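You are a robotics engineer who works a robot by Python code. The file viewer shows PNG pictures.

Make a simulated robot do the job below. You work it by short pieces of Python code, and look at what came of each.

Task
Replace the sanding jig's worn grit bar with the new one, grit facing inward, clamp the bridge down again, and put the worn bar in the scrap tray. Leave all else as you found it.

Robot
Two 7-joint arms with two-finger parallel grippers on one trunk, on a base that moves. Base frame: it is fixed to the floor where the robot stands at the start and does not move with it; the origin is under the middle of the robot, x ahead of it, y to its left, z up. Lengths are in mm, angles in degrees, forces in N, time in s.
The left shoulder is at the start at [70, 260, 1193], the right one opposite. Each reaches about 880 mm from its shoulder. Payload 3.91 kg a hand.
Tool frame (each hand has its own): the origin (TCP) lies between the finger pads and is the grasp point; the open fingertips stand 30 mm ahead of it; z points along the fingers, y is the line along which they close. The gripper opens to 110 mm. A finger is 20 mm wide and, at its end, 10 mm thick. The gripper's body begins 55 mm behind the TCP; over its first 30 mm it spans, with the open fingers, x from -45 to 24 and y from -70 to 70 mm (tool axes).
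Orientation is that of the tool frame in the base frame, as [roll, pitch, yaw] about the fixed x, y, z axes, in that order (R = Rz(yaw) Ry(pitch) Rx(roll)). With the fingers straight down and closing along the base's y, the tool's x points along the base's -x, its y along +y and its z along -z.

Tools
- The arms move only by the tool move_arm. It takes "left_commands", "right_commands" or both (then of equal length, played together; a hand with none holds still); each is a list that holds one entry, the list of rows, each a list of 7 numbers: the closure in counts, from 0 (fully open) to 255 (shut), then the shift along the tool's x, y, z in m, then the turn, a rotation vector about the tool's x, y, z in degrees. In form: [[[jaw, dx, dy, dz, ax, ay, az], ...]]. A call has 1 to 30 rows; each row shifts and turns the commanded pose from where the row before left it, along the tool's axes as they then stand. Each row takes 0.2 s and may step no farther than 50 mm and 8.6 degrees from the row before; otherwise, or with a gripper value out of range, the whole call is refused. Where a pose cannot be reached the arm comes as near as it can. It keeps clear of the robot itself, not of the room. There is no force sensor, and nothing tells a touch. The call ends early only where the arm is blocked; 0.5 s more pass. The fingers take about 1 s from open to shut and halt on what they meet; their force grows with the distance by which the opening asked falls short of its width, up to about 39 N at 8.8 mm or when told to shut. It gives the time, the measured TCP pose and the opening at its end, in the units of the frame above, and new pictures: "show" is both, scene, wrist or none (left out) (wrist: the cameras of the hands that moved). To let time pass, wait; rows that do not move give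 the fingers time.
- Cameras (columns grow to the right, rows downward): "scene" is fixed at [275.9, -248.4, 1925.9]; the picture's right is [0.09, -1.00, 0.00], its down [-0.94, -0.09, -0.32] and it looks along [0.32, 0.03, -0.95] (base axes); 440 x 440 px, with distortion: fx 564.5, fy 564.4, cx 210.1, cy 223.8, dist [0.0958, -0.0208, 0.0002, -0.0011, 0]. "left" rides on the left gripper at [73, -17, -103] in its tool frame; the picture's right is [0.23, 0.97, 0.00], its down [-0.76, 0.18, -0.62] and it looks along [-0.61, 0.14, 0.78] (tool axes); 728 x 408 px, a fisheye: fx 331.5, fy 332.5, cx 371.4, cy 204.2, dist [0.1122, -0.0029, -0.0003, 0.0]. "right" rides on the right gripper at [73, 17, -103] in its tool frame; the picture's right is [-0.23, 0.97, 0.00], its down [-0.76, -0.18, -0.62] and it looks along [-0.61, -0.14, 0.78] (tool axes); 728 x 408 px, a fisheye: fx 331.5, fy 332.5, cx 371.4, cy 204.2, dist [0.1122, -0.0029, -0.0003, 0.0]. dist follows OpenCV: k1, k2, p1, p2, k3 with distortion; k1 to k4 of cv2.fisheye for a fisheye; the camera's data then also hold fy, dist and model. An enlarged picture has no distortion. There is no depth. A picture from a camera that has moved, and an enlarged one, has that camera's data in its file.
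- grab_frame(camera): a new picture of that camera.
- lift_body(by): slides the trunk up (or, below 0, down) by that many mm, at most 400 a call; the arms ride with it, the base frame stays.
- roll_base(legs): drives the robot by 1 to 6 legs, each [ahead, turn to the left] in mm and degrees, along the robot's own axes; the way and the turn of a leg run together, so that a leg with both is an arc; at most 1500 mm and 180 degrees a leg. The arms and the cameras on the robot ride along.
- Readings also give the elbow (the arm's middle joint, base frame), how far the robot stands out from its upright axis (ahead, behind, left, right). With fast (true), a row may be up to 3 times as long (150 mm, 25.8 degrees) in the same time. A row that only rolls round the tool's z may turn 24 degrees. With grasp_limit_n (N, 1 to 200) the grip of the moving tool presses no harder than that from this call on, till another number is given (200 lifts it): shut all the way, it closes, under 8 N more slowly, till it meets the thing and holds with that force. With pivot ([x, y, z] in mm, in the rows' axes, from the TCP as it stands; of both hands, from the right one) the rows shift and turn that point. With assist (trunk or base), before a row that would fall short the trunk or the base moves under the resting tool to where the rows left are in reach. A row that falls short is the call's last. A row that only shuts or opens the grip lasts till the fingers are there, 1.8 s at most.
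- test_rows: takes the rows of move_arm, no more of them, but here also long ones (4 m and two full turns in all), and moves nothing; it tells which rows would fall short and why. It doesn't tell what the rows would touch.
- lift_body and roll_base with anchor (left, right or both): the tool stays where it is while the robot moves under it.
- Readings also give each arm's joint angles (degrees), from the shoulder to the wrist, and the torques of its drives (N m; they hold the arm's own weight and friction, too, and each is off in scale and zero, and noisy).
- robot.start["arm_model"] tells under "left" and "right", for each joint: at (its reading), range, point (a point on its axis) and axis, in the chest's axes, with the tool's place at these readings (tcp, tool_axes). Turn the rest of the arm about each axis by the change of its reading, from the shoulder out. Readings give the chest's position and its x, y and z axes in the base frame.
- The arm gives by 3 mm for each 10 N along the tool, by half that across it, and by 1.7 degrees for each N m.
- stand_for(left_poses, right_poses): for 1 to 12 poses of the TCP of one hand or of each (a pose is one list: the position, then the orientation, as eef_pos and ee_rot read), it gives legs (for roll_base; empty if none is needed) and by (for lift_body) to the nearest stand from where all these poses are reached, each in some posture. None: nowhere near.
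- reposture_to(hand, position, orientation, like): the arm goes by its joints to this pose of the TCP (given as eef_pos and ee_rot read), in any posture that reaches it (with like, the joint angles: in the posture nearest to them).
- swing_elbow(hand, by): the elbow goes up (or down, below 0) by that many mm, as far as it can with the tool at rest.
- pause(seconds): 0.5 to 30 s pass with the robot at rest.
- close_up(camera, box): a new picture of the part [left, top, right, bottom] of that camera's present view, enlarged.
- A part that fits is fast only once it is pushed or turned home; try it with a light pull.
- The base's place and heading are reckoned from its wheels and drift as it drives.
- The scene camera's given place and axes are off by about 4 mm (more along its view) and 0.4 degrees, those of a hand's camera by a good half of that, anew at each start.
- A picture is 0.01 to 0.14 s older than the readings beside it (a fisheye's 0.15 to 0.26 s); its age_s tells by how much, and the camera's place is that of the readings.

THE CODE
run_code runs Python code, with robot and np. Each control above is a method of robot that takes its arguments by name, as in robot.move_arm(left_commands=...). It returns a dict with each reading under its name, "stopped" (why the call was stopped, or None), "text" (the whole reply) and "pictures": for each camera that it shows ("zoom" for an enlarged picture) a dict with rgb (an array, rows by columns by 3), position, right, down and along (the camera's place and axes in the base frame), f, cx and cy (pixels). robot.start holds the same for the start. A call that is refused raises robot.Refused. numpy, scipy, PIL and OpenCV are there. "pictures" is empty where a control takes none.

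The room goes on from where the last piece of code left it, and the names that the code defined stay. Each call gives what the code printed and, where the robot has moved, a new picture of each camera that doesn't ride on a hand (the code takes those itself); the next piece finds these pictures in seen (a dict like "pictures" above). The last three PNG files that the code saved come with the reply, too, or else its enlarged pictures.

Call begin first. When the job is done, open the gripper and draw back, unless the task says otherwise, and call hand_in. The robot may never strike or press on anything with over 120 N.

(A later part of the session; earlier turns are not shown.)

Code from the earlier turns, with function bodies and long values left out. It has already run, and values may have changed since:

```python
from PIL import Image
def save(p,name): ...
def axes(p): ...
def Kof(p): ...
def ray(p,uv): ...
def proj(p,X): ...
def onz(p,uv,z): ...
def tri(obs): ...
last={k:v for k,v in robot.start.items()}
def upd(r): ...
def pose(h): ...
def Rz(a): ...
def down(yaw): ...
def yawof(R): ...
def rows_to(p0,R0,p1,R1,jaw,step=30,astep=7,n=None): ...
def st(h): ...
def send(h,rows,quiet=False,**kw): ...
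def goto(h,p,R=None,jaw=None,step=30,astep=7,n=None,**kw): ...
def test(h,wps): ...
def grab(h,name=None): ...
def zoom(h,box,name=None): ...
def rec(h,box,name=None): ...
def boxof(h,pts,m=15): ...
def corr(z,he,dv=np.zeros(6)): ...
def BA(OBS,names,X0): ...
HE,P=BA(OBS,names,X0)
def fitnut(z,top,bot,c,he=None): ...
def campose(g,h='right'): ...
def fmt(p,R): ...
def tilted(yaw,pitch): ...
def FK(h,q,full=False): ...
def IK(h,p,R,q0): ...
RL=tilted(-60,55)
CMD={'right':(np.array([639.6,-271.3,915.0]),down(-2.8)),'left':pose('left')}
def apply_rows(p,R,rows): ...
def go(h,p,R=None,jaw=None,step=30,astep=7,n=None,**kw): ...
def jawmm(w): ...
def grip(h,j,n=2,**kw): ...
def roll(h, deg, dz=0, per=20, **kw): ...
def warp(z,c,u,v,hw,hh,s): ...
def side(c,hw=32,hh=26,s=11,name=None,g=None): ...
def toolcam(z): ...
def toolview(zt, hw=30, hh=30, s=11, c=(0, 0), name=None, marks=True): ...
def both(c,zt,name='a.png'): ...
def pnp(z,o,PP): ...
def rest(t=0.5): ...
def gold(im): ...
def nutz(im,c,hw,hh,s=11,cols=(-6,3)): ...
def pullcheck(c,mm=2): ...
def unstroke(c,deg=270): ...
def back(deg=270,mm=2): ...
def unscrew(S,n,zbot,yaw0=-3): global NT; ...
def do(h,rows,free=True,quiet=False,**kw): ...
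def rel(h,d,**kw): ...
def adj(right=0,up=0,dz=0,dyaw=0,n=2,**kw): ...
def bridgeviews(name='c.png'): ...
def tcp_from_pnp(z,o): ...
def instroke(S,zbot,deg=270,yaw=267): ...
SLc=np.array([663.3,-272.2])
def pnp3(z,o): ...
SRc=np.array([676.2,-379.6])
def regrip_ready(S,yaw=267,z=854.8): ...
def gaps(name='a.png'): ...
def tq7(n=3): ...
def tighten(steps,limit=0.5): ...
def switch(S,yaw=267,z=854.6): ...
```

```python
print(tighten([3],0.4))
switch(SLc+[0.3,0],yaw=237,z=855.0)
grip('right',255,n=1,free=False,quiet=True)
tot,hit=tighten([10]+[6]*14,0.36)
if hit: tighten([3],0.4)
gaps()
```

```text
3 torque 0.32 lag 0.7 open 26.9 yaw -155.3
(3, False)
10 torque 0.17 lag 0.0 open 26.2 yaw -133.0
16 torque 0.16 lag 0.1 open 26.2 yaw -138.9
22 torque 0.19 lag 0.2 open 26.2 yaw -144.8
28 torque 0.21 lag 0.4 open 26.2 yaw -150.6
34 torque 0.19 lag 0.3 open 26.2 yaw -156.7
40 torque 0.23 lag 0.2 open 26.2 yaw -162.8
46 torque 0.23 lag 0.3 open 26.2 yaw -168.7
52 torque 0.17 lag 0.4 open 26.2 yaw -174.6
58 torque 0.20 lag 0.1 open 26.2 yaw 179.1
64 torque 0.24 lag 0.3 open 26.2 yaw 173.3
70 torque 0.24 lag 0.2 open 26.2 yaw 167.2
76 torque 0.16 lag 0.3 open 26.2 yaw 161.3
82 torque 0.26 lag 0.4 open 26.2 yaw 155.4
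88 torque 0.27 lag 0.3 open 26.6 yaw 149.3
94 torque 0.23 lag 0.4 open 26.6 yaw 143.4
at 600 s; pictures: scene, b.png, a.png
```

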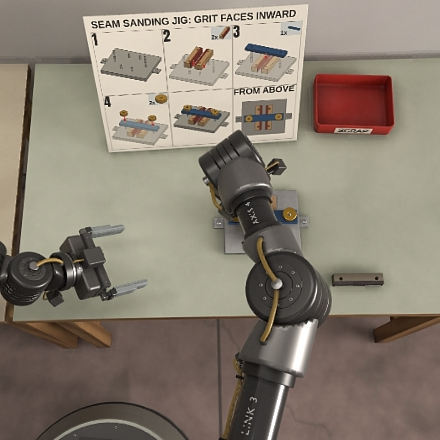

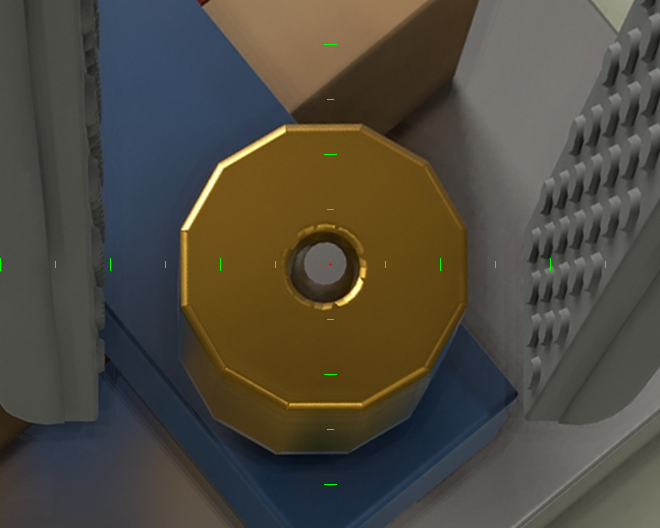

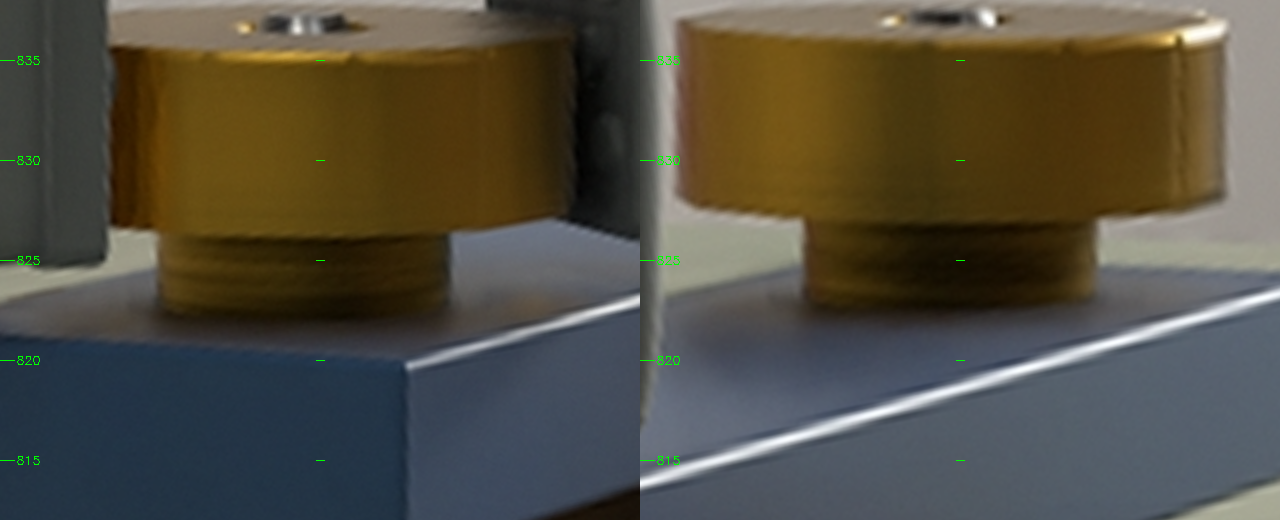

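```python
ims=[toolview(18.5,hw=20,hh=18)]
for k in range(2):
    tighten([4],0.6); ims.append(toolview(18.5,hw=20,hh=18))
Image.fromarray(np.hstack(ims)).save('b.png')
gaps()
```

```text
4 torque 0.28 lag 0.2 open 26.6 yaw 139.2
4 torque 0.32 lag 0.5 open 26.6 yaw 135.5
at 603 s; pictures: scene, b.png, a.png
```

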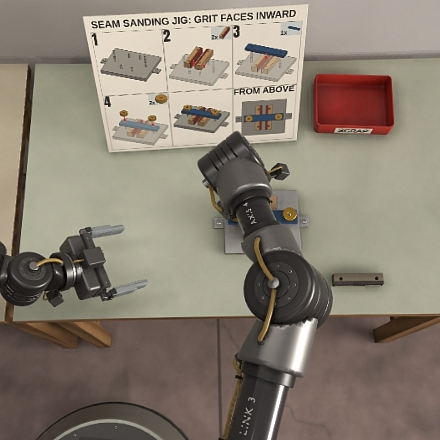

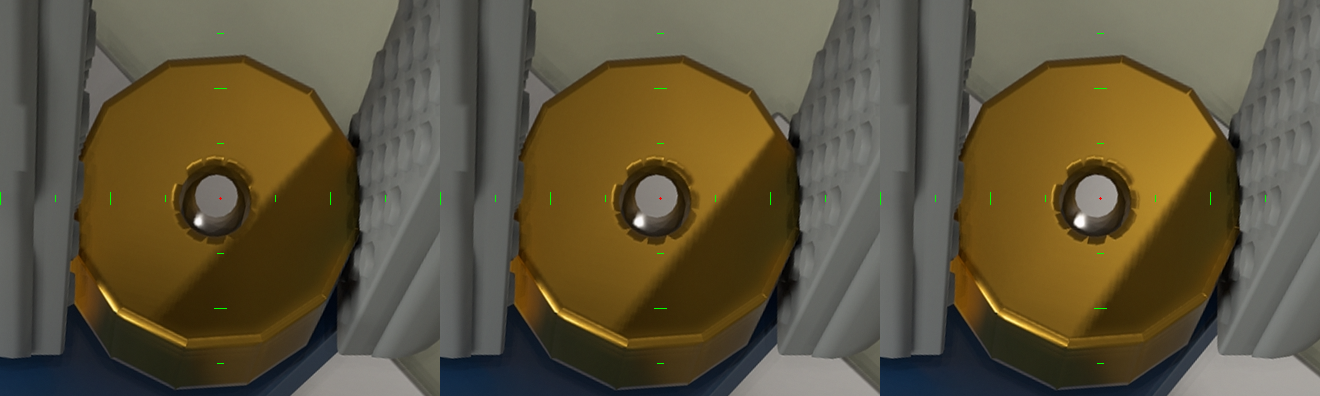

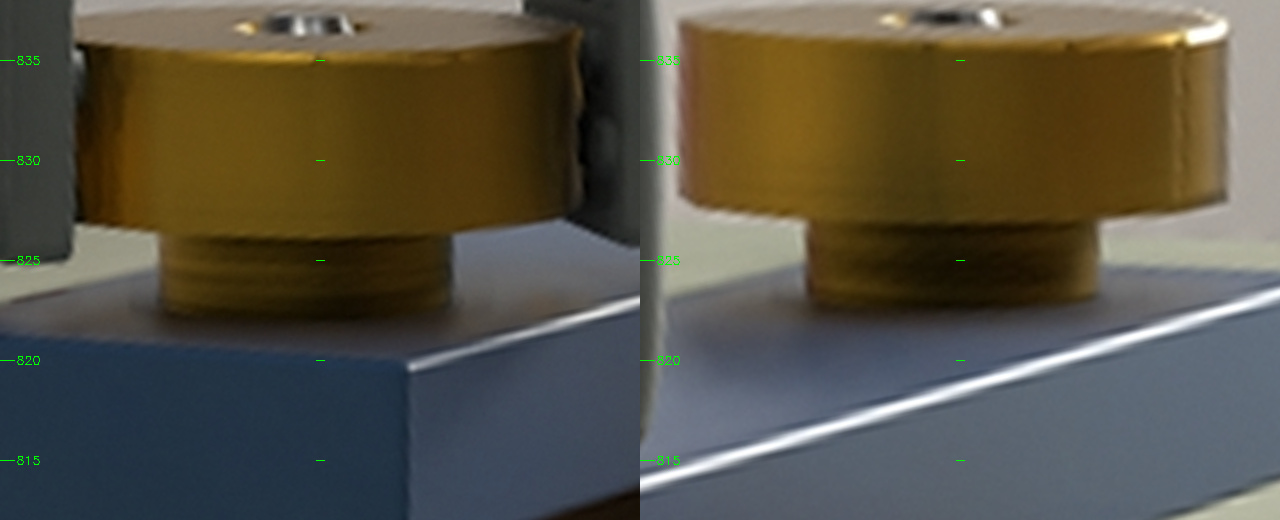

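```python
ims=[]
for k in range(10):
    tot,hit=tighten([5],0.42)
    if hit or last['right_opening']>=26.9: break
Image.fromarray(toolview(18.5,hw=20,hh=18)).save('b.png')
gaps()
```

```text
5 torque 0.16 lag 0.3 open 26.6 yaw 130.3
5 torque 0.26 lag 0.5 open 26.3 yaw 125.5
5 torque 0.21 lag 0.3 open 26.8 yaw 120.3
5 torque 0.19 lag 0.2 open 26.5 yaw 115.2
5 torque 0.08 lag 0.4 open 26.6 yaw 110.4
5 torque -0.02 lag 0.3 open 26.3 yaw 105.3
5 torque 0.15 lag 0.4 open 26.2 yaw 100.4
5 torque 0.13 lag 0.3 open 26.3 yaw 95.3
5 torque 0.25 lag 0.4 open 26.5 yaw 90.4
5 torque 0.27 lag 0.3 open 26.8 yaw 85.3
at 622 s; pictures: scene, b.png, a.png
```

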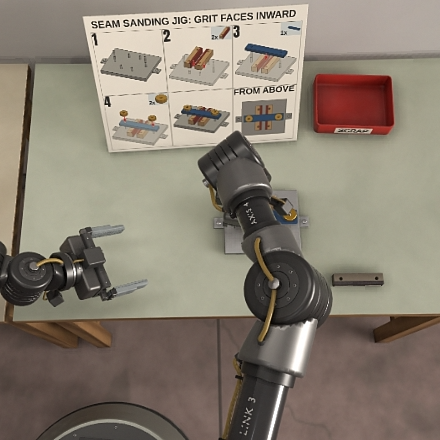

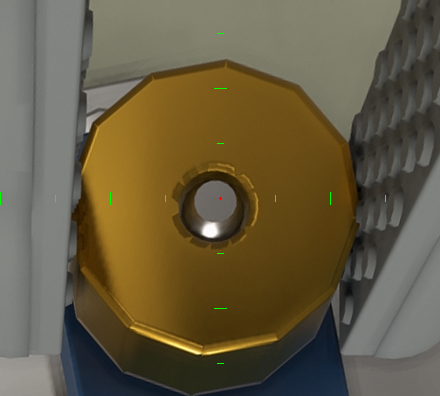

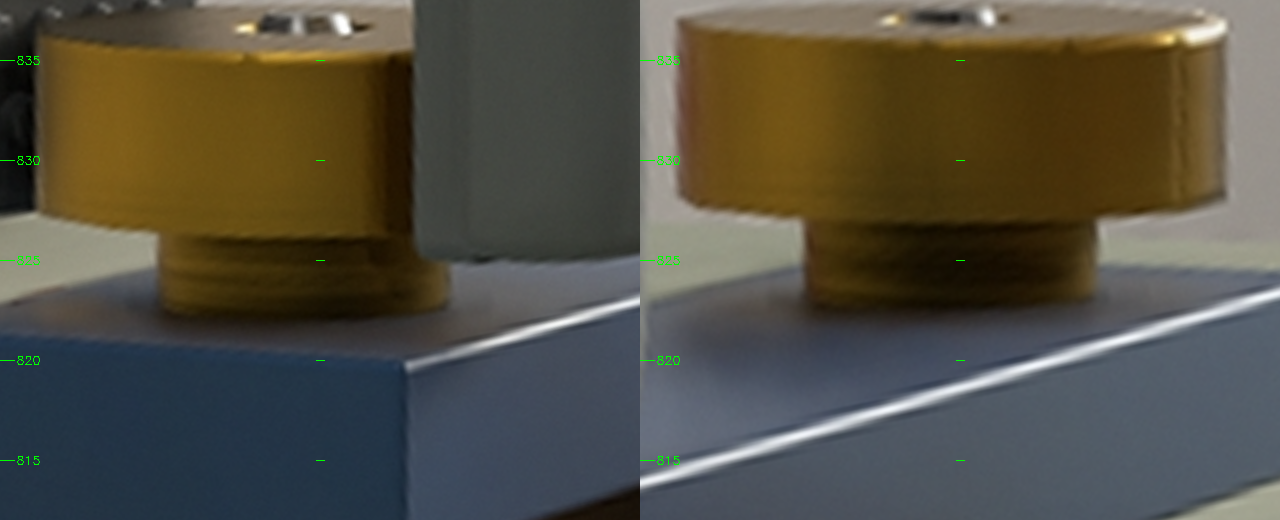

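```python
a=switch(SRc,yaw=217,z=855.0)
grip('right',255,n=1,free=False,quiet=True); rest(); b=toolview(18.5,hw=20,hh=24)
tighten([4,4,4],0.6); c_=toolview(18.5,hw=20,hh=24)
Image.fromarray(np.hstack([a,b,c_])).save('b.png')
```

```text
4 torque 0.42 lag 0.8 open 26.3 yaw -146.2
8 torque 0.45 lag 0.9 open 26.5 yaw -150.1
12 torque 0.35 lag 0.6 open 26.4 yaw -154.4
at 635 s; pictures: scene, b.png
```

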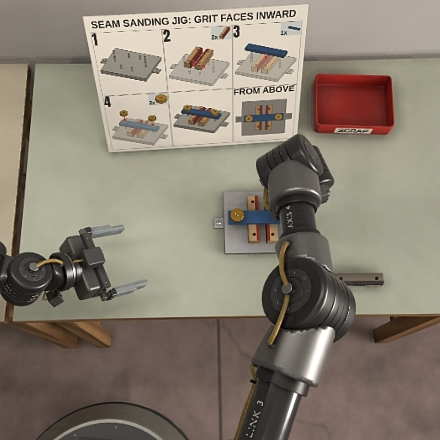

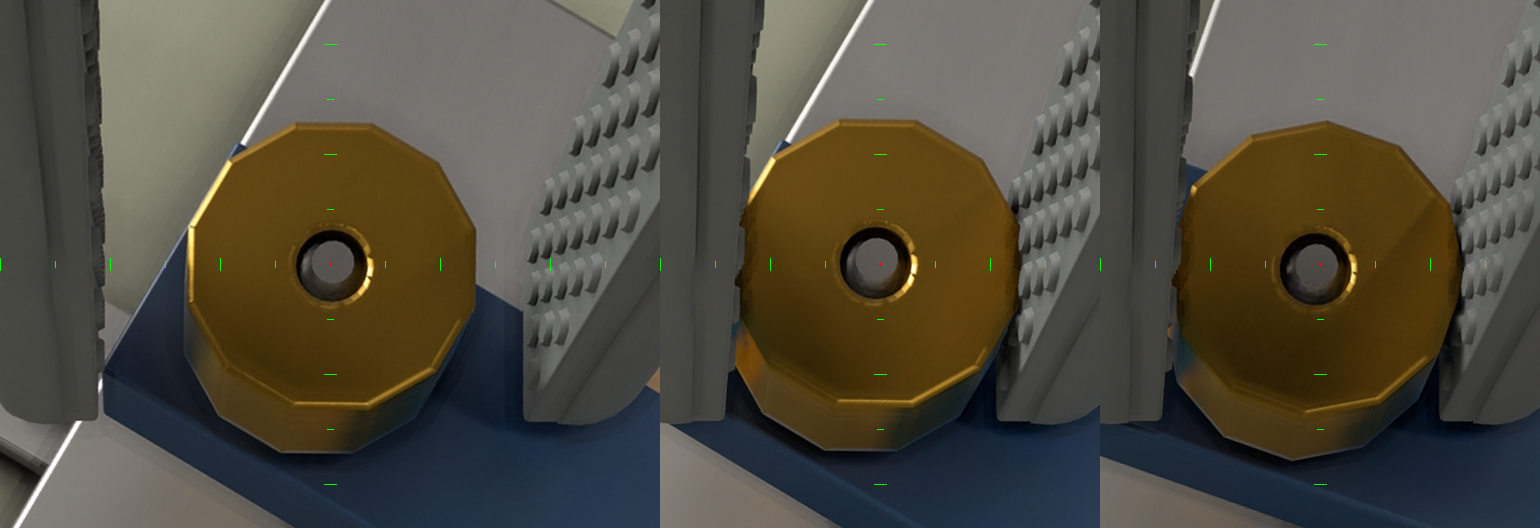

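```python
a=switch(SLc+[0.3,0],yaw=222,z=854.8)
grip('right',255,n=1,free=False,quiet=True); rest(); b=toolview(18.5,hw=20,hh=24)
tighten([4,4,4],0.6); c_=toolview(18.5,hw=20,hh=24)
Image.fromarray(np.hstack([a,b,c_])).save('b.png')
```

```text
4 torque 0.12 lag 0.3 open 26.2 yaw -141.7
8 torque 0.22 lag 0.3 open 26.0 yaw -145.7
12 torque 0.26 lag 0.3 open 26.2 yaw -149.7
at 647 s; pictures: scene, b.png
```

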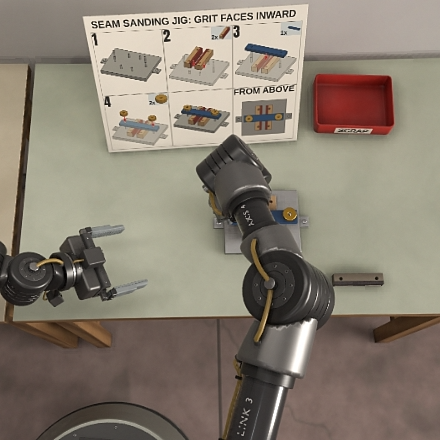

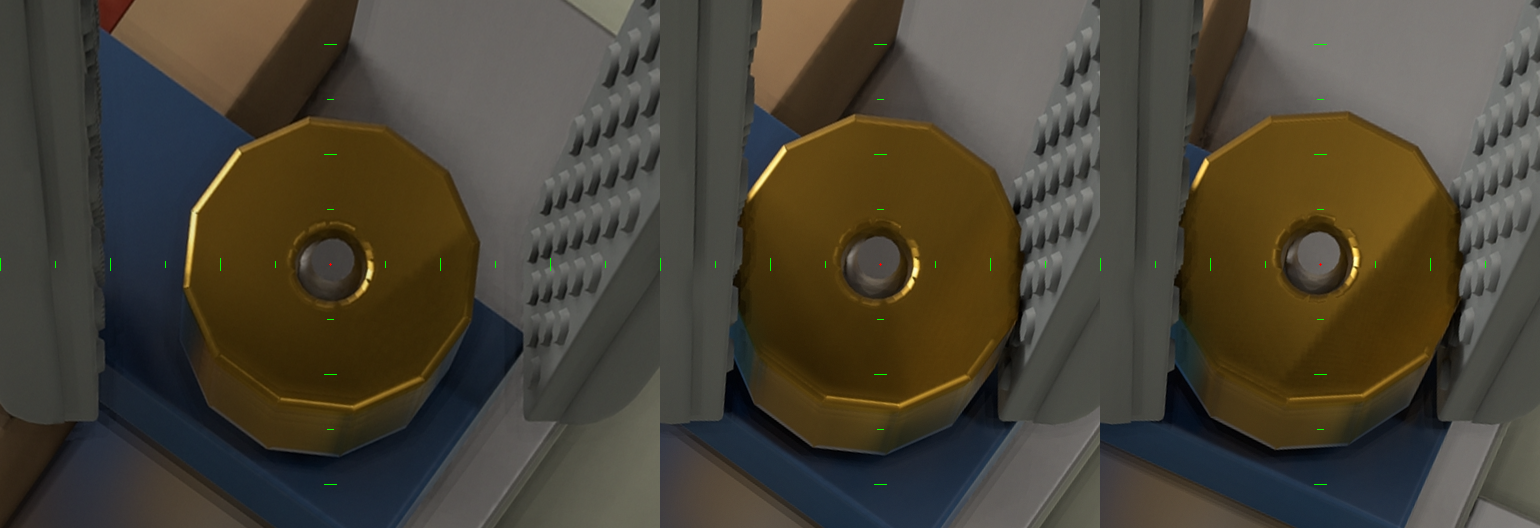

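```python
grip('right',jawmm(45),n=1,quiet=True); rel('right',[0,0,45],step=12,quiet=True); roll('right',-114,per=23,quiet=True)
go('right',[640,-480,930],down(60)); go('right',[640,-520,930],down(6.4)); rest()
side([670,-325,815],hw=75,hh=32,s=7,name='a.png')
g=grab('right','b.png'); GT=g
zt=zoom('scene',[300,55,410,150],'c.png')
r=robot.stand_for(right_poses=[[965,-505,900,*down(96).as_euler('xyz',degrees=True)],[965,-505,816,*down(96).as_euler('xyz',degrees=True)]]); print(r['text'])
print([onz(seen['scene'],uv,z) for uv,z in [((105,402),300),((105,402),200),((105,346),0),((380,338),0),((75,346),0)]])
```

```text
right t 652.3 [ 640.9 -480.4  929.9] yaw 60.20 tilt [0.19 0.12] err [ 0.9 -0.4 -0.1] [ 0.1 -0.2  0.2] open 45.3 q [108, 31, -132, 44, -78, 34, 41] tq [26.12, -3.14, 4.87, -2.72, 0.1, 0.0, -0.22]
right t 654.2 [ 639.7 -519.7  928.9] yaw 6.30 tilt [0.19 0.12] err [-0.3  0.3 -1.1] [ 0.1 -0.2 -0.1] open 45.3 q [106, 28, -141, 34, -76, 44, 88] tq [25.66, -1.77, 3.48, -4.16, 0.05, 0.12, -0.25]
legs: [[0.0, -31.0], [437.3, 0.0], [0.0, 31.0]]
by: 0.0
[array([286.56,  39.12, 300.  ]), array([287.22,  56.8 , 200.  ]), array([462.12, 120.72,   0.  ]), array([ 576.22, -789.32,    0.  ]), array([453.61, 219.35,   0.  ])]
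at 655 s; pictures: scene, a.png, b.png, c.png
```

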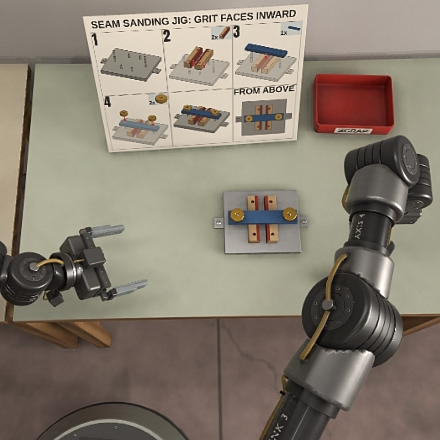

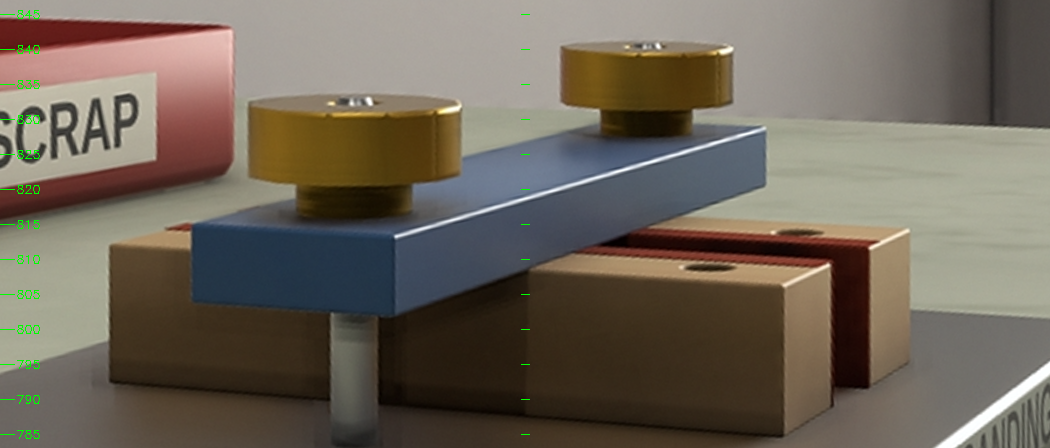

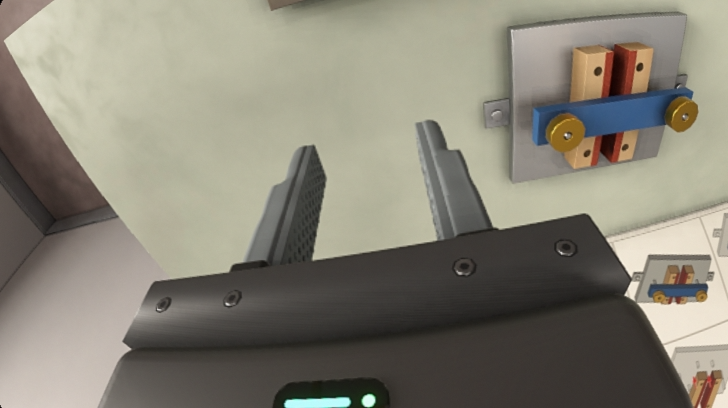

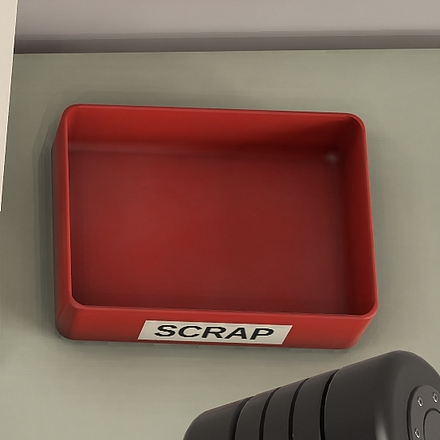

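```python
go('left',[540,-50,960],RL,quiet=True);go('left',[500,150,1000],RL,quiet=True);go('left',[450,250,1000],RL)
go('right',[520,-480,950],down(90),jaw=0); go('right',[400,-450,950],down(186)); rest(); g1=grab('right','a.png')
go('right',[400,-450,950],down(250)); rest(); g2=grab('right','b.png')
```

```text
left t 659.1 [ 450.5  249.1 1000.4] yaw -59.97 tilt [ 23.54 -40.47] err [ 0.5 -0.9  0.4] [ 0.3 -0.1  0. ] open 110.3 q [74, 75, -62, 135, -46, 4, 94] tq [12.28, 2.21, 7.96, 0.43, 1.68, -0.11, 0.16]
right t 662.0 [ 519.  -478.8  950.1] yaw 89.90 tilt [-0.1 -0.4] err [-1.   1.2  0.1] [-0.4  0.1 -0.1] open 109.6 q [127, 50, -136, 91, -74, 22, 35] tq [18.91, -8.61, 7.0, -2.56, 0.03, 0.22, -0.2]
right t 665.1 [ 398.8 -449.3  950.1] yaw -173.80 tilt [ 0.21 -0.08] err [-1.2  0.7  0.1] [-0.1 -0.2  0.2] open 109.6 q [142, 62, -141, 123, -76, 16, -44] tq [13.8, -10.35, 7.71, -1.4, 0.04, 0.16, -0.28]
right t 668.0 [ 400.8 -449.4  950.5] yaw -110.00 tilt [ 0.09 -0.03] err [0.8 0.6 0.5] [-0.  -0.1 -0. ] open 109.6 q [141, 63, -140, 123, -77, 16, -108] tq [13.0, -10.82, 7.42, -1.64, 0.01, 0.24, -0.26]
at 669 s; pictures: scene, a.png, b.png
```

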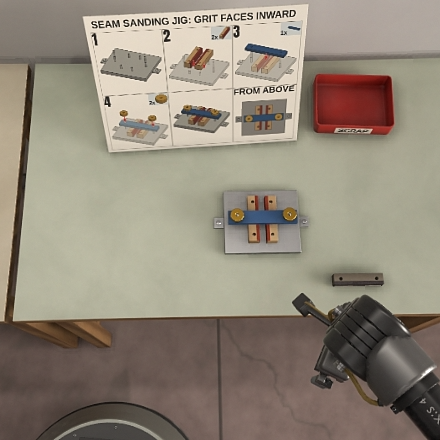

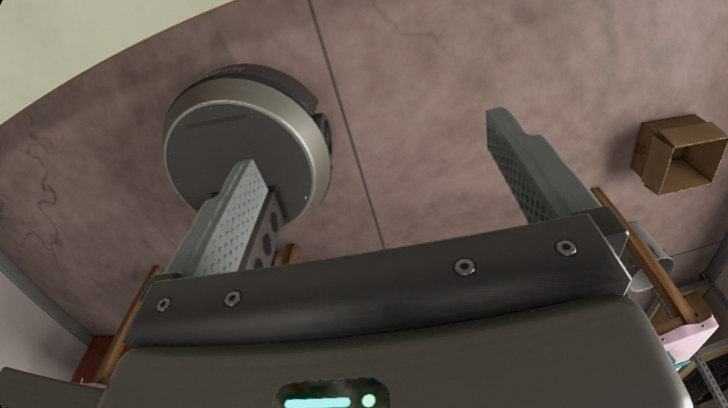

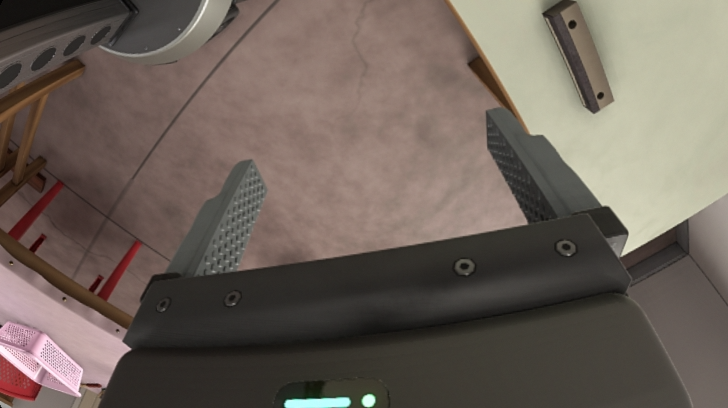

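```python
print([onz(g1,uv,0) for uv in [(290,245),(155,265),(597,190),(640,160)]])
go('right',[480,-490,940],down(170),quiet=True); go('right',[562,-529,900],down(96.6),jaw=jawmm(45)); go('right',[562,-529,840],step=15); rest()
toolview(840-800.5,hw=35,hh=60,s=6,name='c.png')
```

```text
[array([-541.39,   41.41,    0.  ]), array([-619.04,  849.21,    0.  ]), array([ -399.03, -1345.6 ,     0.  ]), array([ -259.35, -1524.94,     0.  ])]
right t 674.1 [ 561.4 -530.9  899.4] yaw 96.40 tilt [-0.32  0.17] err [-0.6 -1.9 -0.6] [ 0.2  0.3 -0.2] open 44.7 q [113, 48, -130, 70, -74, 22, 13] tq [22.0, -4.86, 7.33, -1.38, 0.17, 0.07, -0.23]
right t 675.5 [ 561.7 -529.6  841.2] yaw 96.60 tilt [-0.3  -0.03] err [-0.3 -0.6  1.2] [-0.1  0.2  0.1] open 44.7 q [106, 49, -129, 70, -68, 19, 14] tq [22.57, -2.87, 7.05, -1.71, 0.09, 0.02, -0.18]
at 676 s; pictures: scene, c.png
```

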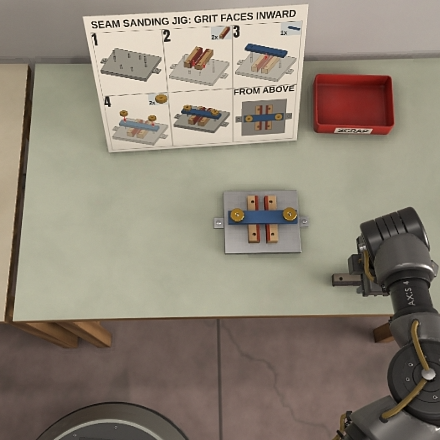

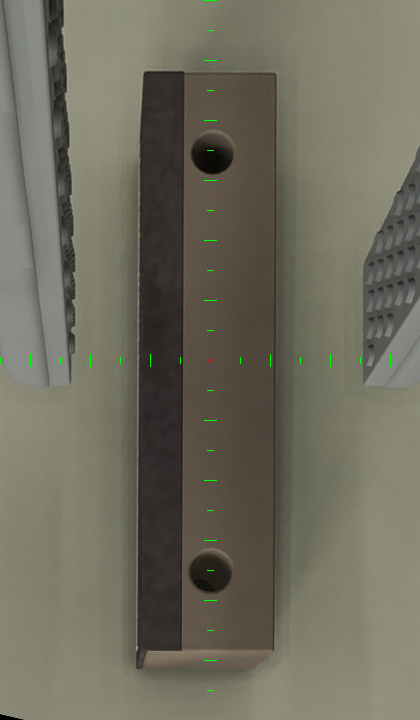

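```python
adj(right=-0.2,dz=816.5-CMD['right'][0][2],n=4); grip('right',255,n=1,free=False); rel('right',[0,0,30],step=10); go('right',[562,-529,900]); go('right',[420,-420,960],down(48.7)); rest()
toolview(16,hw=35,hh=60,s=6,name='c.png')
test('right',[([380,-650,930],down(48.7)),([361,-791,900],down(48.7)),([361,-791,818],down(48.7))])
print(last['stands out'],last['left_elbow'],last['right_elbow'])
```

```text
right t 677.1 [ 562.3 -529.2  815.4] yaw 96.60 tilt [-0.3  -0.03] err [ 0.6  0.  -1.1] [-0.1  0.1  0. ] open 44.7 q [101, 49, -126, 68, -68, 17, 13] tq [21.5, -2.29, 6.93, -1.99, 0.15, 0.16, -0.19]
right t 677.9 [ 562.4 -528.9  815.4] yaw 96.60 tilt [-0.3  -0.03] err [ 0.5  0.3 -0.7] [-0.   0.1  0. ] open 21.8 q [101, 49, -126, 68, -67, 17, 13] tq [21.82, -2.43, 6.54, -1.94, 0.09, 0.27, -0.27]
right t 678.9 [ 561.6 -528.8  846.9] yaw 96.60 tilt [-0.2  -0.02] err [-0.3  0.4  0.8] [-0. -0.  0.] open 21.8 q [105, 50, -125, 69, -71, 17, 13] tq [21.72, -2.72, 6.89, -1.24, -0.04, 0.13, -0.28]
right t 679.8 [ 561.7 -529.   899.8] yaw 96.60 tilt [-0.3  -0.03] err [-0.3  0.  -0.2] [-0.   0.1  0. ] open 21.8 q [111, 49, -125, 69, -78, 19, 11] tq [21.48, -4.37, 7.31, -1.31, 0.11, 0.09, -0.18]
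right t 681.8 [ 420.  -419.1  958.8] yaw 48.60 tilt [ 0.02 -0.28] err [ 0.   0.9 -1.2] [-0.3 -0.  -0.1] open 21.8 q [133, 59, -128, 122, -80, 17, 98] tq [14.37, -8.8, 7.76, -1.37, 0.04, 0.17, -0.3]
right hand would fall short: row 1, 2, 3 (row 1: joint 3, 5 at its end (1 is at the shoulder); short by 101.0 mm and 0.0 degrees; another posture of the arm reaches the last pose; with assist the robot looks for a place from which the rows are in reach)
[522.0, 284.0, 691.0, 653.0] [195.5, 619.3, 1109.0] [240.5, -573.1, 1254.8]
at 682 s; pictures: scene, c.png
```

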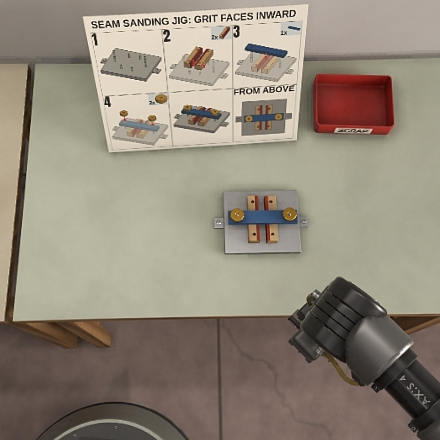

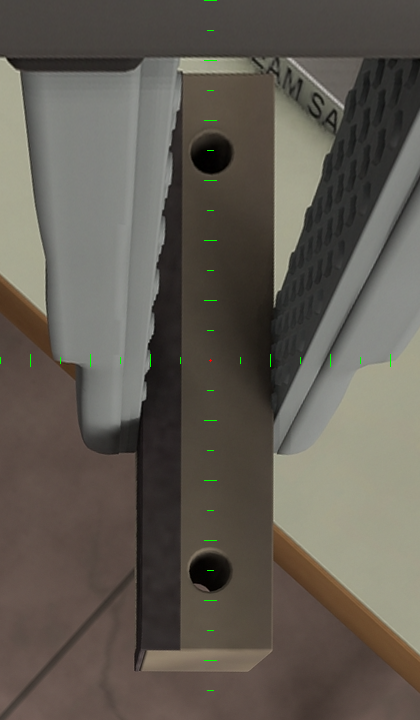

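```python
for z in (250,300,350):
    print(z,[onz(g1,uv,z)[:2].round() for uv in [(270,188),(283,215),(215,192),(170,150),(315,165),(235,105)]])
T=np.array([962,-504,0.])
for (bx,by,hd) in [(200,-260,20),(200,-300,30),(230,-300,15),(180,-330,30),(150,-400,40)]:
    t=Rz(-hd).apply(T-[bx,by,0]); print((bx,by,hd),t.round(),np.hypot(t[0]-70,t[1]+260).round())
    test('right',[([470,-440,900],down(93.7-hd)),([t[0],t[1],890],down(93.7-hd)),([t[0],t[1],818],down(93.7-hd))])
```

```text
250 [array([-56., -83.]), array([-164.,  -93.]), array([-46., 102.]), array([122., 186.]), array([   5., -239.]), array([216., -67.])]
300 [array([ -23., -107.]), array([-125., -115.]), array([-13.,  67.]), array([144., 146.]), array([  34., -253.]), array([232., -92.])]
350 [array([  10., -130.]), array([ -85., -138.]), array([19., 32.]), array([166., 106.]), array([  63., -266.]), array([ 249., -116.])]
(200, -260, 20) [ 633. -490.    0.] 608.0
every row is in reach
(200, -300, 30) [ 558. -558.    0.] 572.0
every row is in reach
(230, -300, 15) [ 654. -387.    0.] 598.0
every row is in reach
(180, -330, 30) [ 590. -542.    0.] 592.0
every row is in reach
(150, -400, 40) [ 555. -602.    0.] 593.0
every row is in reach
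at 682 s; pictures: scene
```

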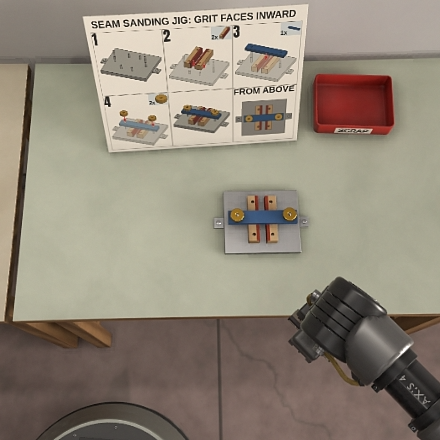

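```python
r=upd(robot.roll_base(legs=[[0,-75],[300,0]])); print(r['text']); save(r['pictures']['scene'],'a.png')
```

```text
clock: 687.9
left_eef_pos: [402.2, -683.7, 999.6]
left_ee_rot: [179.6, 54.8, 41.5]
left_opening: 110.3
left_joint angles: [77.4, 74.9, -66.1, 135.2, -45.6, 4.0, 94.2]
left_joint torques: [11.53, 1.45, 8.09, 0.51, 1.77, -0.05, 0.11]
left_elbow: [711.3, -356.3, 1109.6]
right_eef_pos: [-260.4, -792.0, 959.7]
right_ee_rot: [-179.8, 0.3, 150.5]
right_opening: 21.8
right_joint angles: [133.0, 59.8, -128.0, 121.6, -79.5, 17.1, 97.9]
right_joint torques: [14.55, -8.84, 7.96, -2.15, 0.07, 0.24, -0.29]
right_elbow: [-447.5, -646.4, 1255.0]
trunk travel left (down, up): [-633.0, 307.0]
robot x, y, heading: [62.4, -293.1, -78.0]
stands out: [523.0, 284.0, 691.0, 655.0]
chest position: [66.1, -294.9, 1123.3]
chest axes: [[0.2053, -0.9787, -0.0011], [0.9787, 0.2053, 0.0001], [0.0002, -0.0011, 1.0]]
at 688 s; pictures: scene, a.png
```

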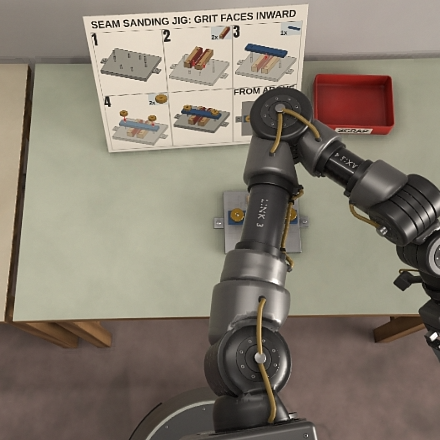

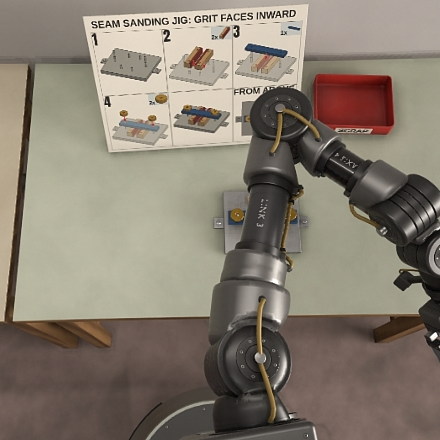

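```python
r=upd(robot.roll_base(legs=[[0,76],[120,0],[0,27]])); print(r['text']); rest()
for h in('left','right'): CMD[h]=pose(h)
grab('right','a.png')
```

```text
clock: 694.1
left_eef_pos: [459.7, 143.5, 999.5]
left_ee_rot: [179.6, 55.0, 148.4]
left_opening: 110.3
left_joint angles: [77.2, 74.9, -66.0, 135.2, -45.6, 4.0, 94.1]
left_joint torques: [12.04, 2.12, 8.1, 0.6, 1.78, -0.11, 0.1]
left_elbow: [61.9, 342.4, 1108.4]
right_eef_pos: [754.9, -458.1, 958.8]
right_ee_rot: [-179.8, 0.2, -102.6]
right_opening: 21.8
right_joint angles: [132.9, 59.8, -127.9, 121.6, -79.6, 17.0, 97.8]
right_joint torques: [14.28, -8.79, 8.13, -1.92, 0.08, 0.08, -0.22]
right_elbow: [669.2, -680.6, 1251.1]
trunk travel left (down, up): [-633.0, 307.0]
robot x, y, heading: [186.0, -293.0, 28.4]
stands out: [522.0, 284.0, 691.0, 654.0]
chest position: [183.9, -291.6, 1122.8]
chest axes: [[0.8772, 0.4802, -0.0001], [-0.4802, 0.8772, -0.0004], [-0.0001, 0.0004, 1.0]]
at 695 s; pictures: scene, a.png
```

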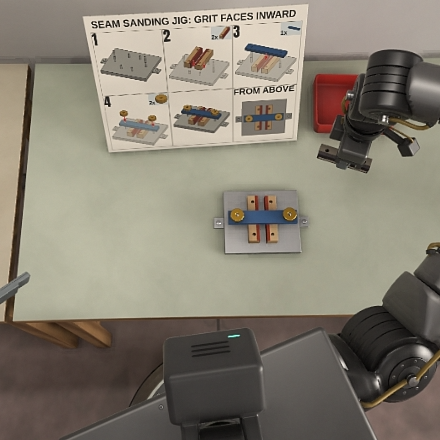

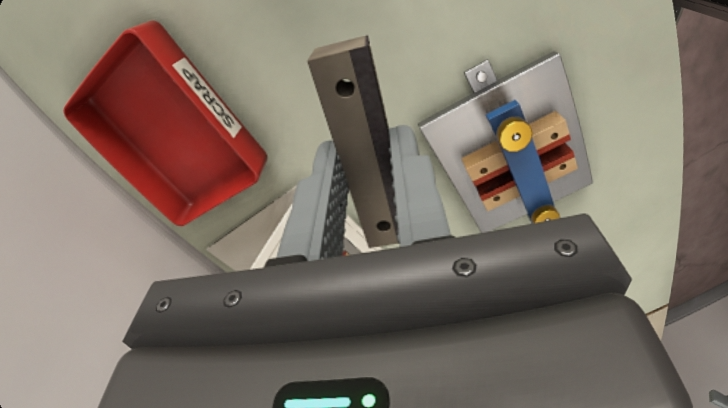

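```python
g=grab('right')
print('drift',onz(g,(516,137),836.3)-P['sR'],onz(g,(419,125),792.3)-P['pfR'],onz(g,(557,54),792.3)-P['pnR'])
for a,b in [((64,110),(364,116)),((131,28),(378,314)),((257,181),(73,307)),((181,226),(66,106))]:
    print(tri([(g,a),(zt,b)]),onz(g,a,825))
test('right',[([850,-510,930],down(93.7)),([958,-510,910],down(93.7)),([958,-510,820],down(93.7))])
```

```text
drift [-5.23  3.56 -0.05] [-4.92  0.76 -0.09] [-3.29  1.54  0.67]
(array([1041.23, -584.16,  804.49]), array([3.93, 3.93])) [1013.75 -576.04  825.  ]
(array([ 919.2 , -593.66,  796.92]), array([3.93, 3.93])) [ 896.06 -583.41  825.  ]
(array([ 890.09, -423.89,  827.55]), array([2.54, 2.54])) [ 888.83 -422.86  825.  ]
(array([1017.63, -414.08,  819.04]), array([5.97, 5.97])) [1002.99 -415.18  825.  ]
every row is in reach
at 695 s; pictures: scene
```

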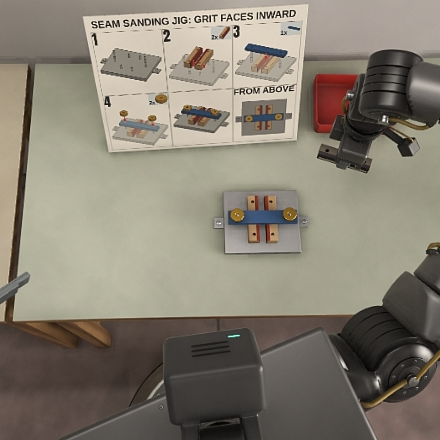

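```python
go('right',[850,-510,935],down(93.7)); go('right',[952,-505,905],down(93.7),step=20); rest()
g2=grab('right','a.png'); toolview(905-823,hw=75,hh=95,s=4,name='c.png')
```

```text
right t 695.9 [ 849.6 -510.7  936. ] yaw 93.80 tilt [-0.31  0.08] err [-0.4 -0.7  1. ] [0.1 0.3 0.1] open 21.8 q [128, 59, -134, 96, -78, 18, 56] tq [17.05, -9.47, 7.74, -1.09, -0.03, 0.18, -0.21]
right t 697.6 [ 953.1 -506.5  906. ] yaw 93.80 tilt [0.1  0.01] err [ 1.1 -1.5  1. ] [ 0.  -0.1  0.1] open 21.8 q [114, 46, -137, 63, -71, 28, 40] tq [22.39, -5.2, 6.75, -2.37, 0.18, 0.09, -0.19]
at 698 s; pictures: scene, a.png, c.png
```

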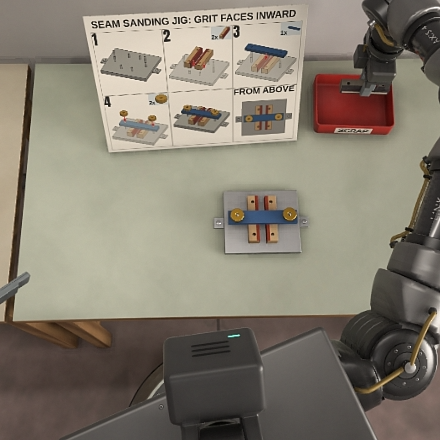

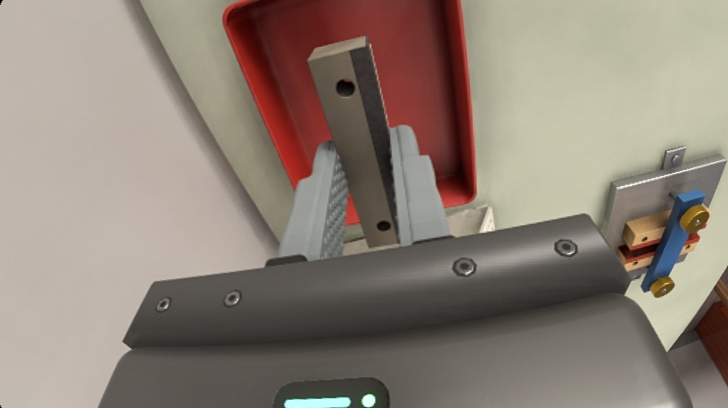

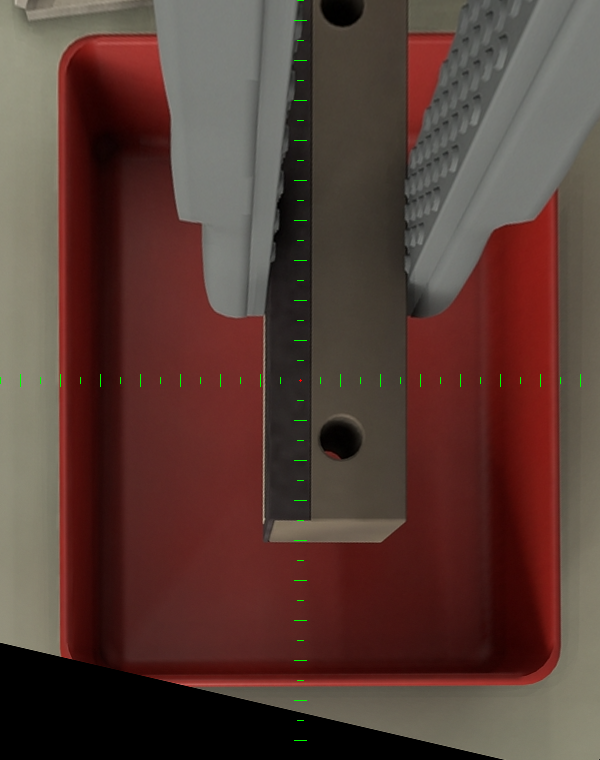

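```python
adj(right=2,up=4,dz=-65,n=5); adj(dz=818.0-CMD['right'][0][2],n=7,free=False); grip('right',255,n=1,free=False,quiet=True)
grip('right',jawmm(45),n=1); rest(); a=toolview(16,hw=35,hh=60,s=6)
rel('right',[0,0,40],step=10); rel('right',[0,0,55]); rest()
grab('right','a.png'); Image.fromarray(a).save('c.png')
```

```text
right t 699.5 [ 953.6 -500.9  839.8] yaw 93.80 tilt [0.1  0.01] err [-0.5  0.5 -0.6] [ 0.  -0.1  0.1] open 21.8 q [104, 47, -131, 61, -67, 23, 40] tq [22.47, -2.37, 6.69, -2.46, 0.21, 0.02, -0.23]
right t 701.3 [ 953.8 -500.9  820.6] yaw 93.80 tilt [0.2  0.01] err [-0.1  0.3  2.6] [ 0.  -0.1  0. ] open 21.8 q [102, 47, -128, 60, -67, 21, 40] tq [19.54, -0.83, 5.67, -2.25, -0.05, 0.23, -0.28]
right t 702.2 [ 955.4 -501.4  817.6] yaw 93.80 tilt [ 0.21 -0.09] err [ 1.5 -0.2 -0.4] [-0.1 -0.2  0. ] open 44.9 q [101, 47, -128, 60, -67, 21, 40] tq [21.94, -2.11, 6.39, -1.92, 0.16, 0.11, -0.21]
right t 704.1 [ 954.5 -502.2  857.9] yaw 93.80 tilt [0.2  0.01] err [ 0.1 -0.9  0. ] [ 0.  -0.1  0. ] open 44.9 q [106, 47, -128, 61, -72, 22, 38] tq [21.89, -3.86, 6.29, -2.25, 0.14, 0.18, -0.23]
right t 704.9 [ 954.6 -500.9  913.4] yaw 93.80 tilt [0.2  0.01] err [0.1 0.7 0.5] [ 0.  -0.1  0. ] open 44.9 q [112, 46, -128, 60, -78, 24, 36] tq [21.91, -5.18, 6.25, -2.32, 0.03, 0.02, -0.14]
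at 705 s; pictures: scene, a.png, c.png
```

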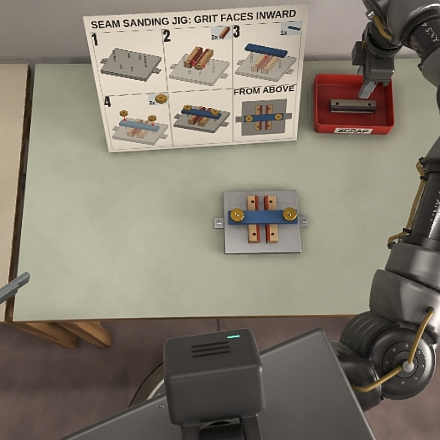

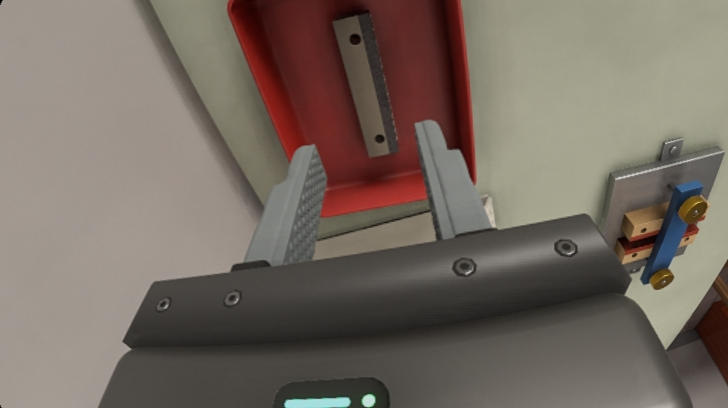

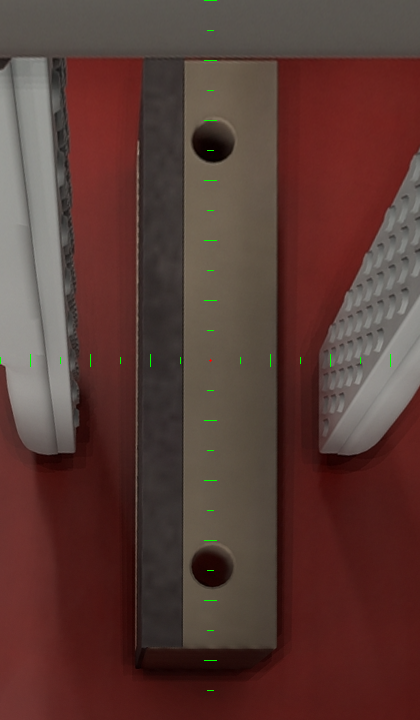

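```python
go('right',[850,-510,935],jaw=0); go('right',[740,-520,950],down(80)); rest(2)
zoom('scene',[205,170,320,270],'b.png'); zoom('scene',[300,55,410,150],'c.png')
s1=grab('scene'); Image.fromarray(np.hstack([robot.start['pictures']['scene']['rgb'],s1['rgb']])).resize((1320,660)).save('a.png')
print(last['left_opening'],last['right_opening'])
```

```text
right t 706.7 [ 848.8 -509.5  935.5] yaw 93.90 tilt [ 0.01 -0.2 ] err [-1.2  0.5  0.5] [-0.2  0.1  0.1] open 110.2 q [127, 60, -130, 96, -81, 16, 56] tq [16.54, -9.21, 8.29, -1.74, 0.06, 0.21, -0.22]
right t 708.2 [ 740.7 -519.4  950. ] yaw 80.00 tilt [-0.2   0.03] err [ 0.7  0.6 -0. ] [ 0.   0.2 -0. ] open 110.2 q [142, 69, -136, 125, -84, 16, 88] tq [12.05, -11.26, 7.99, -1.4, 0.08, 0.1, -0.27]
110.3 110.2
at 710 s; pictures: scene, b.png, c.png, a.png
```

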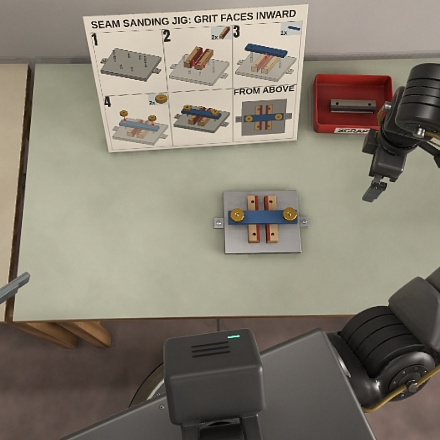

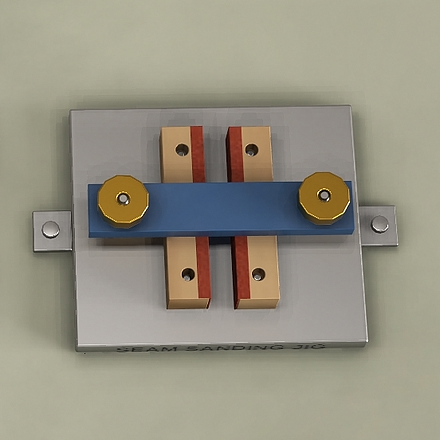

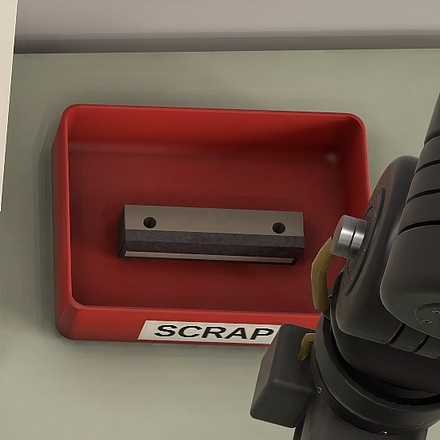

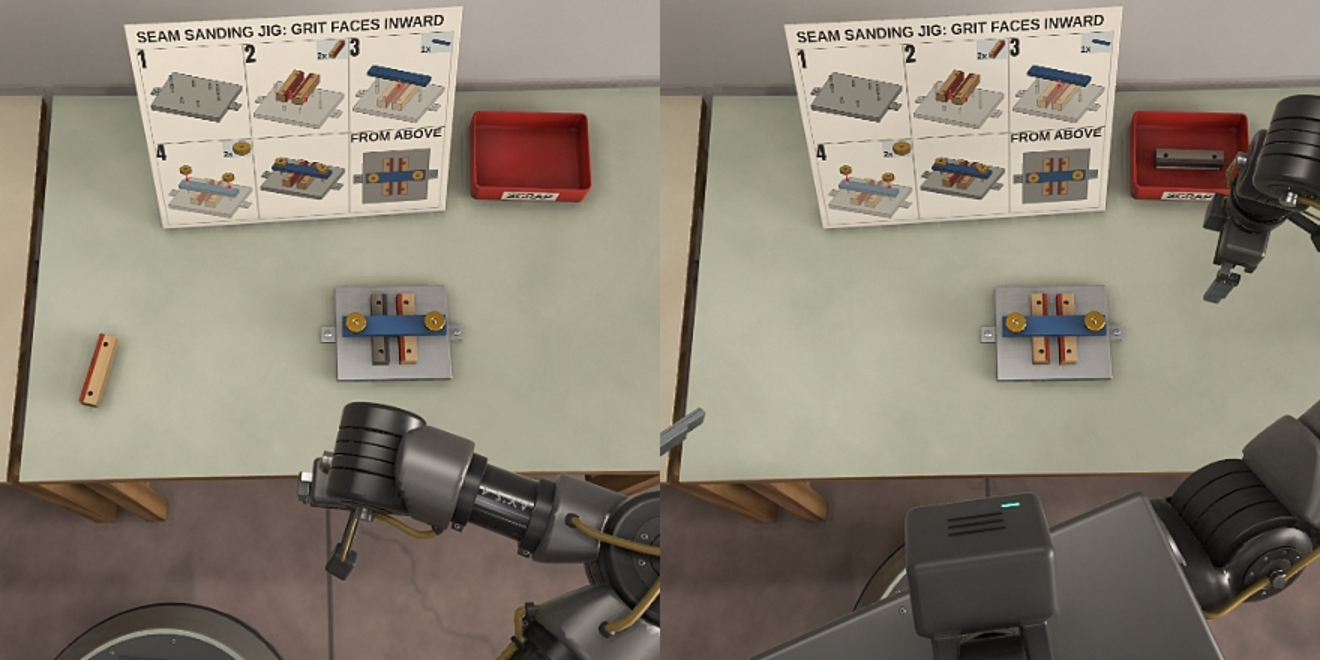

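Request:
hand_in()

```text
Handed in.
```

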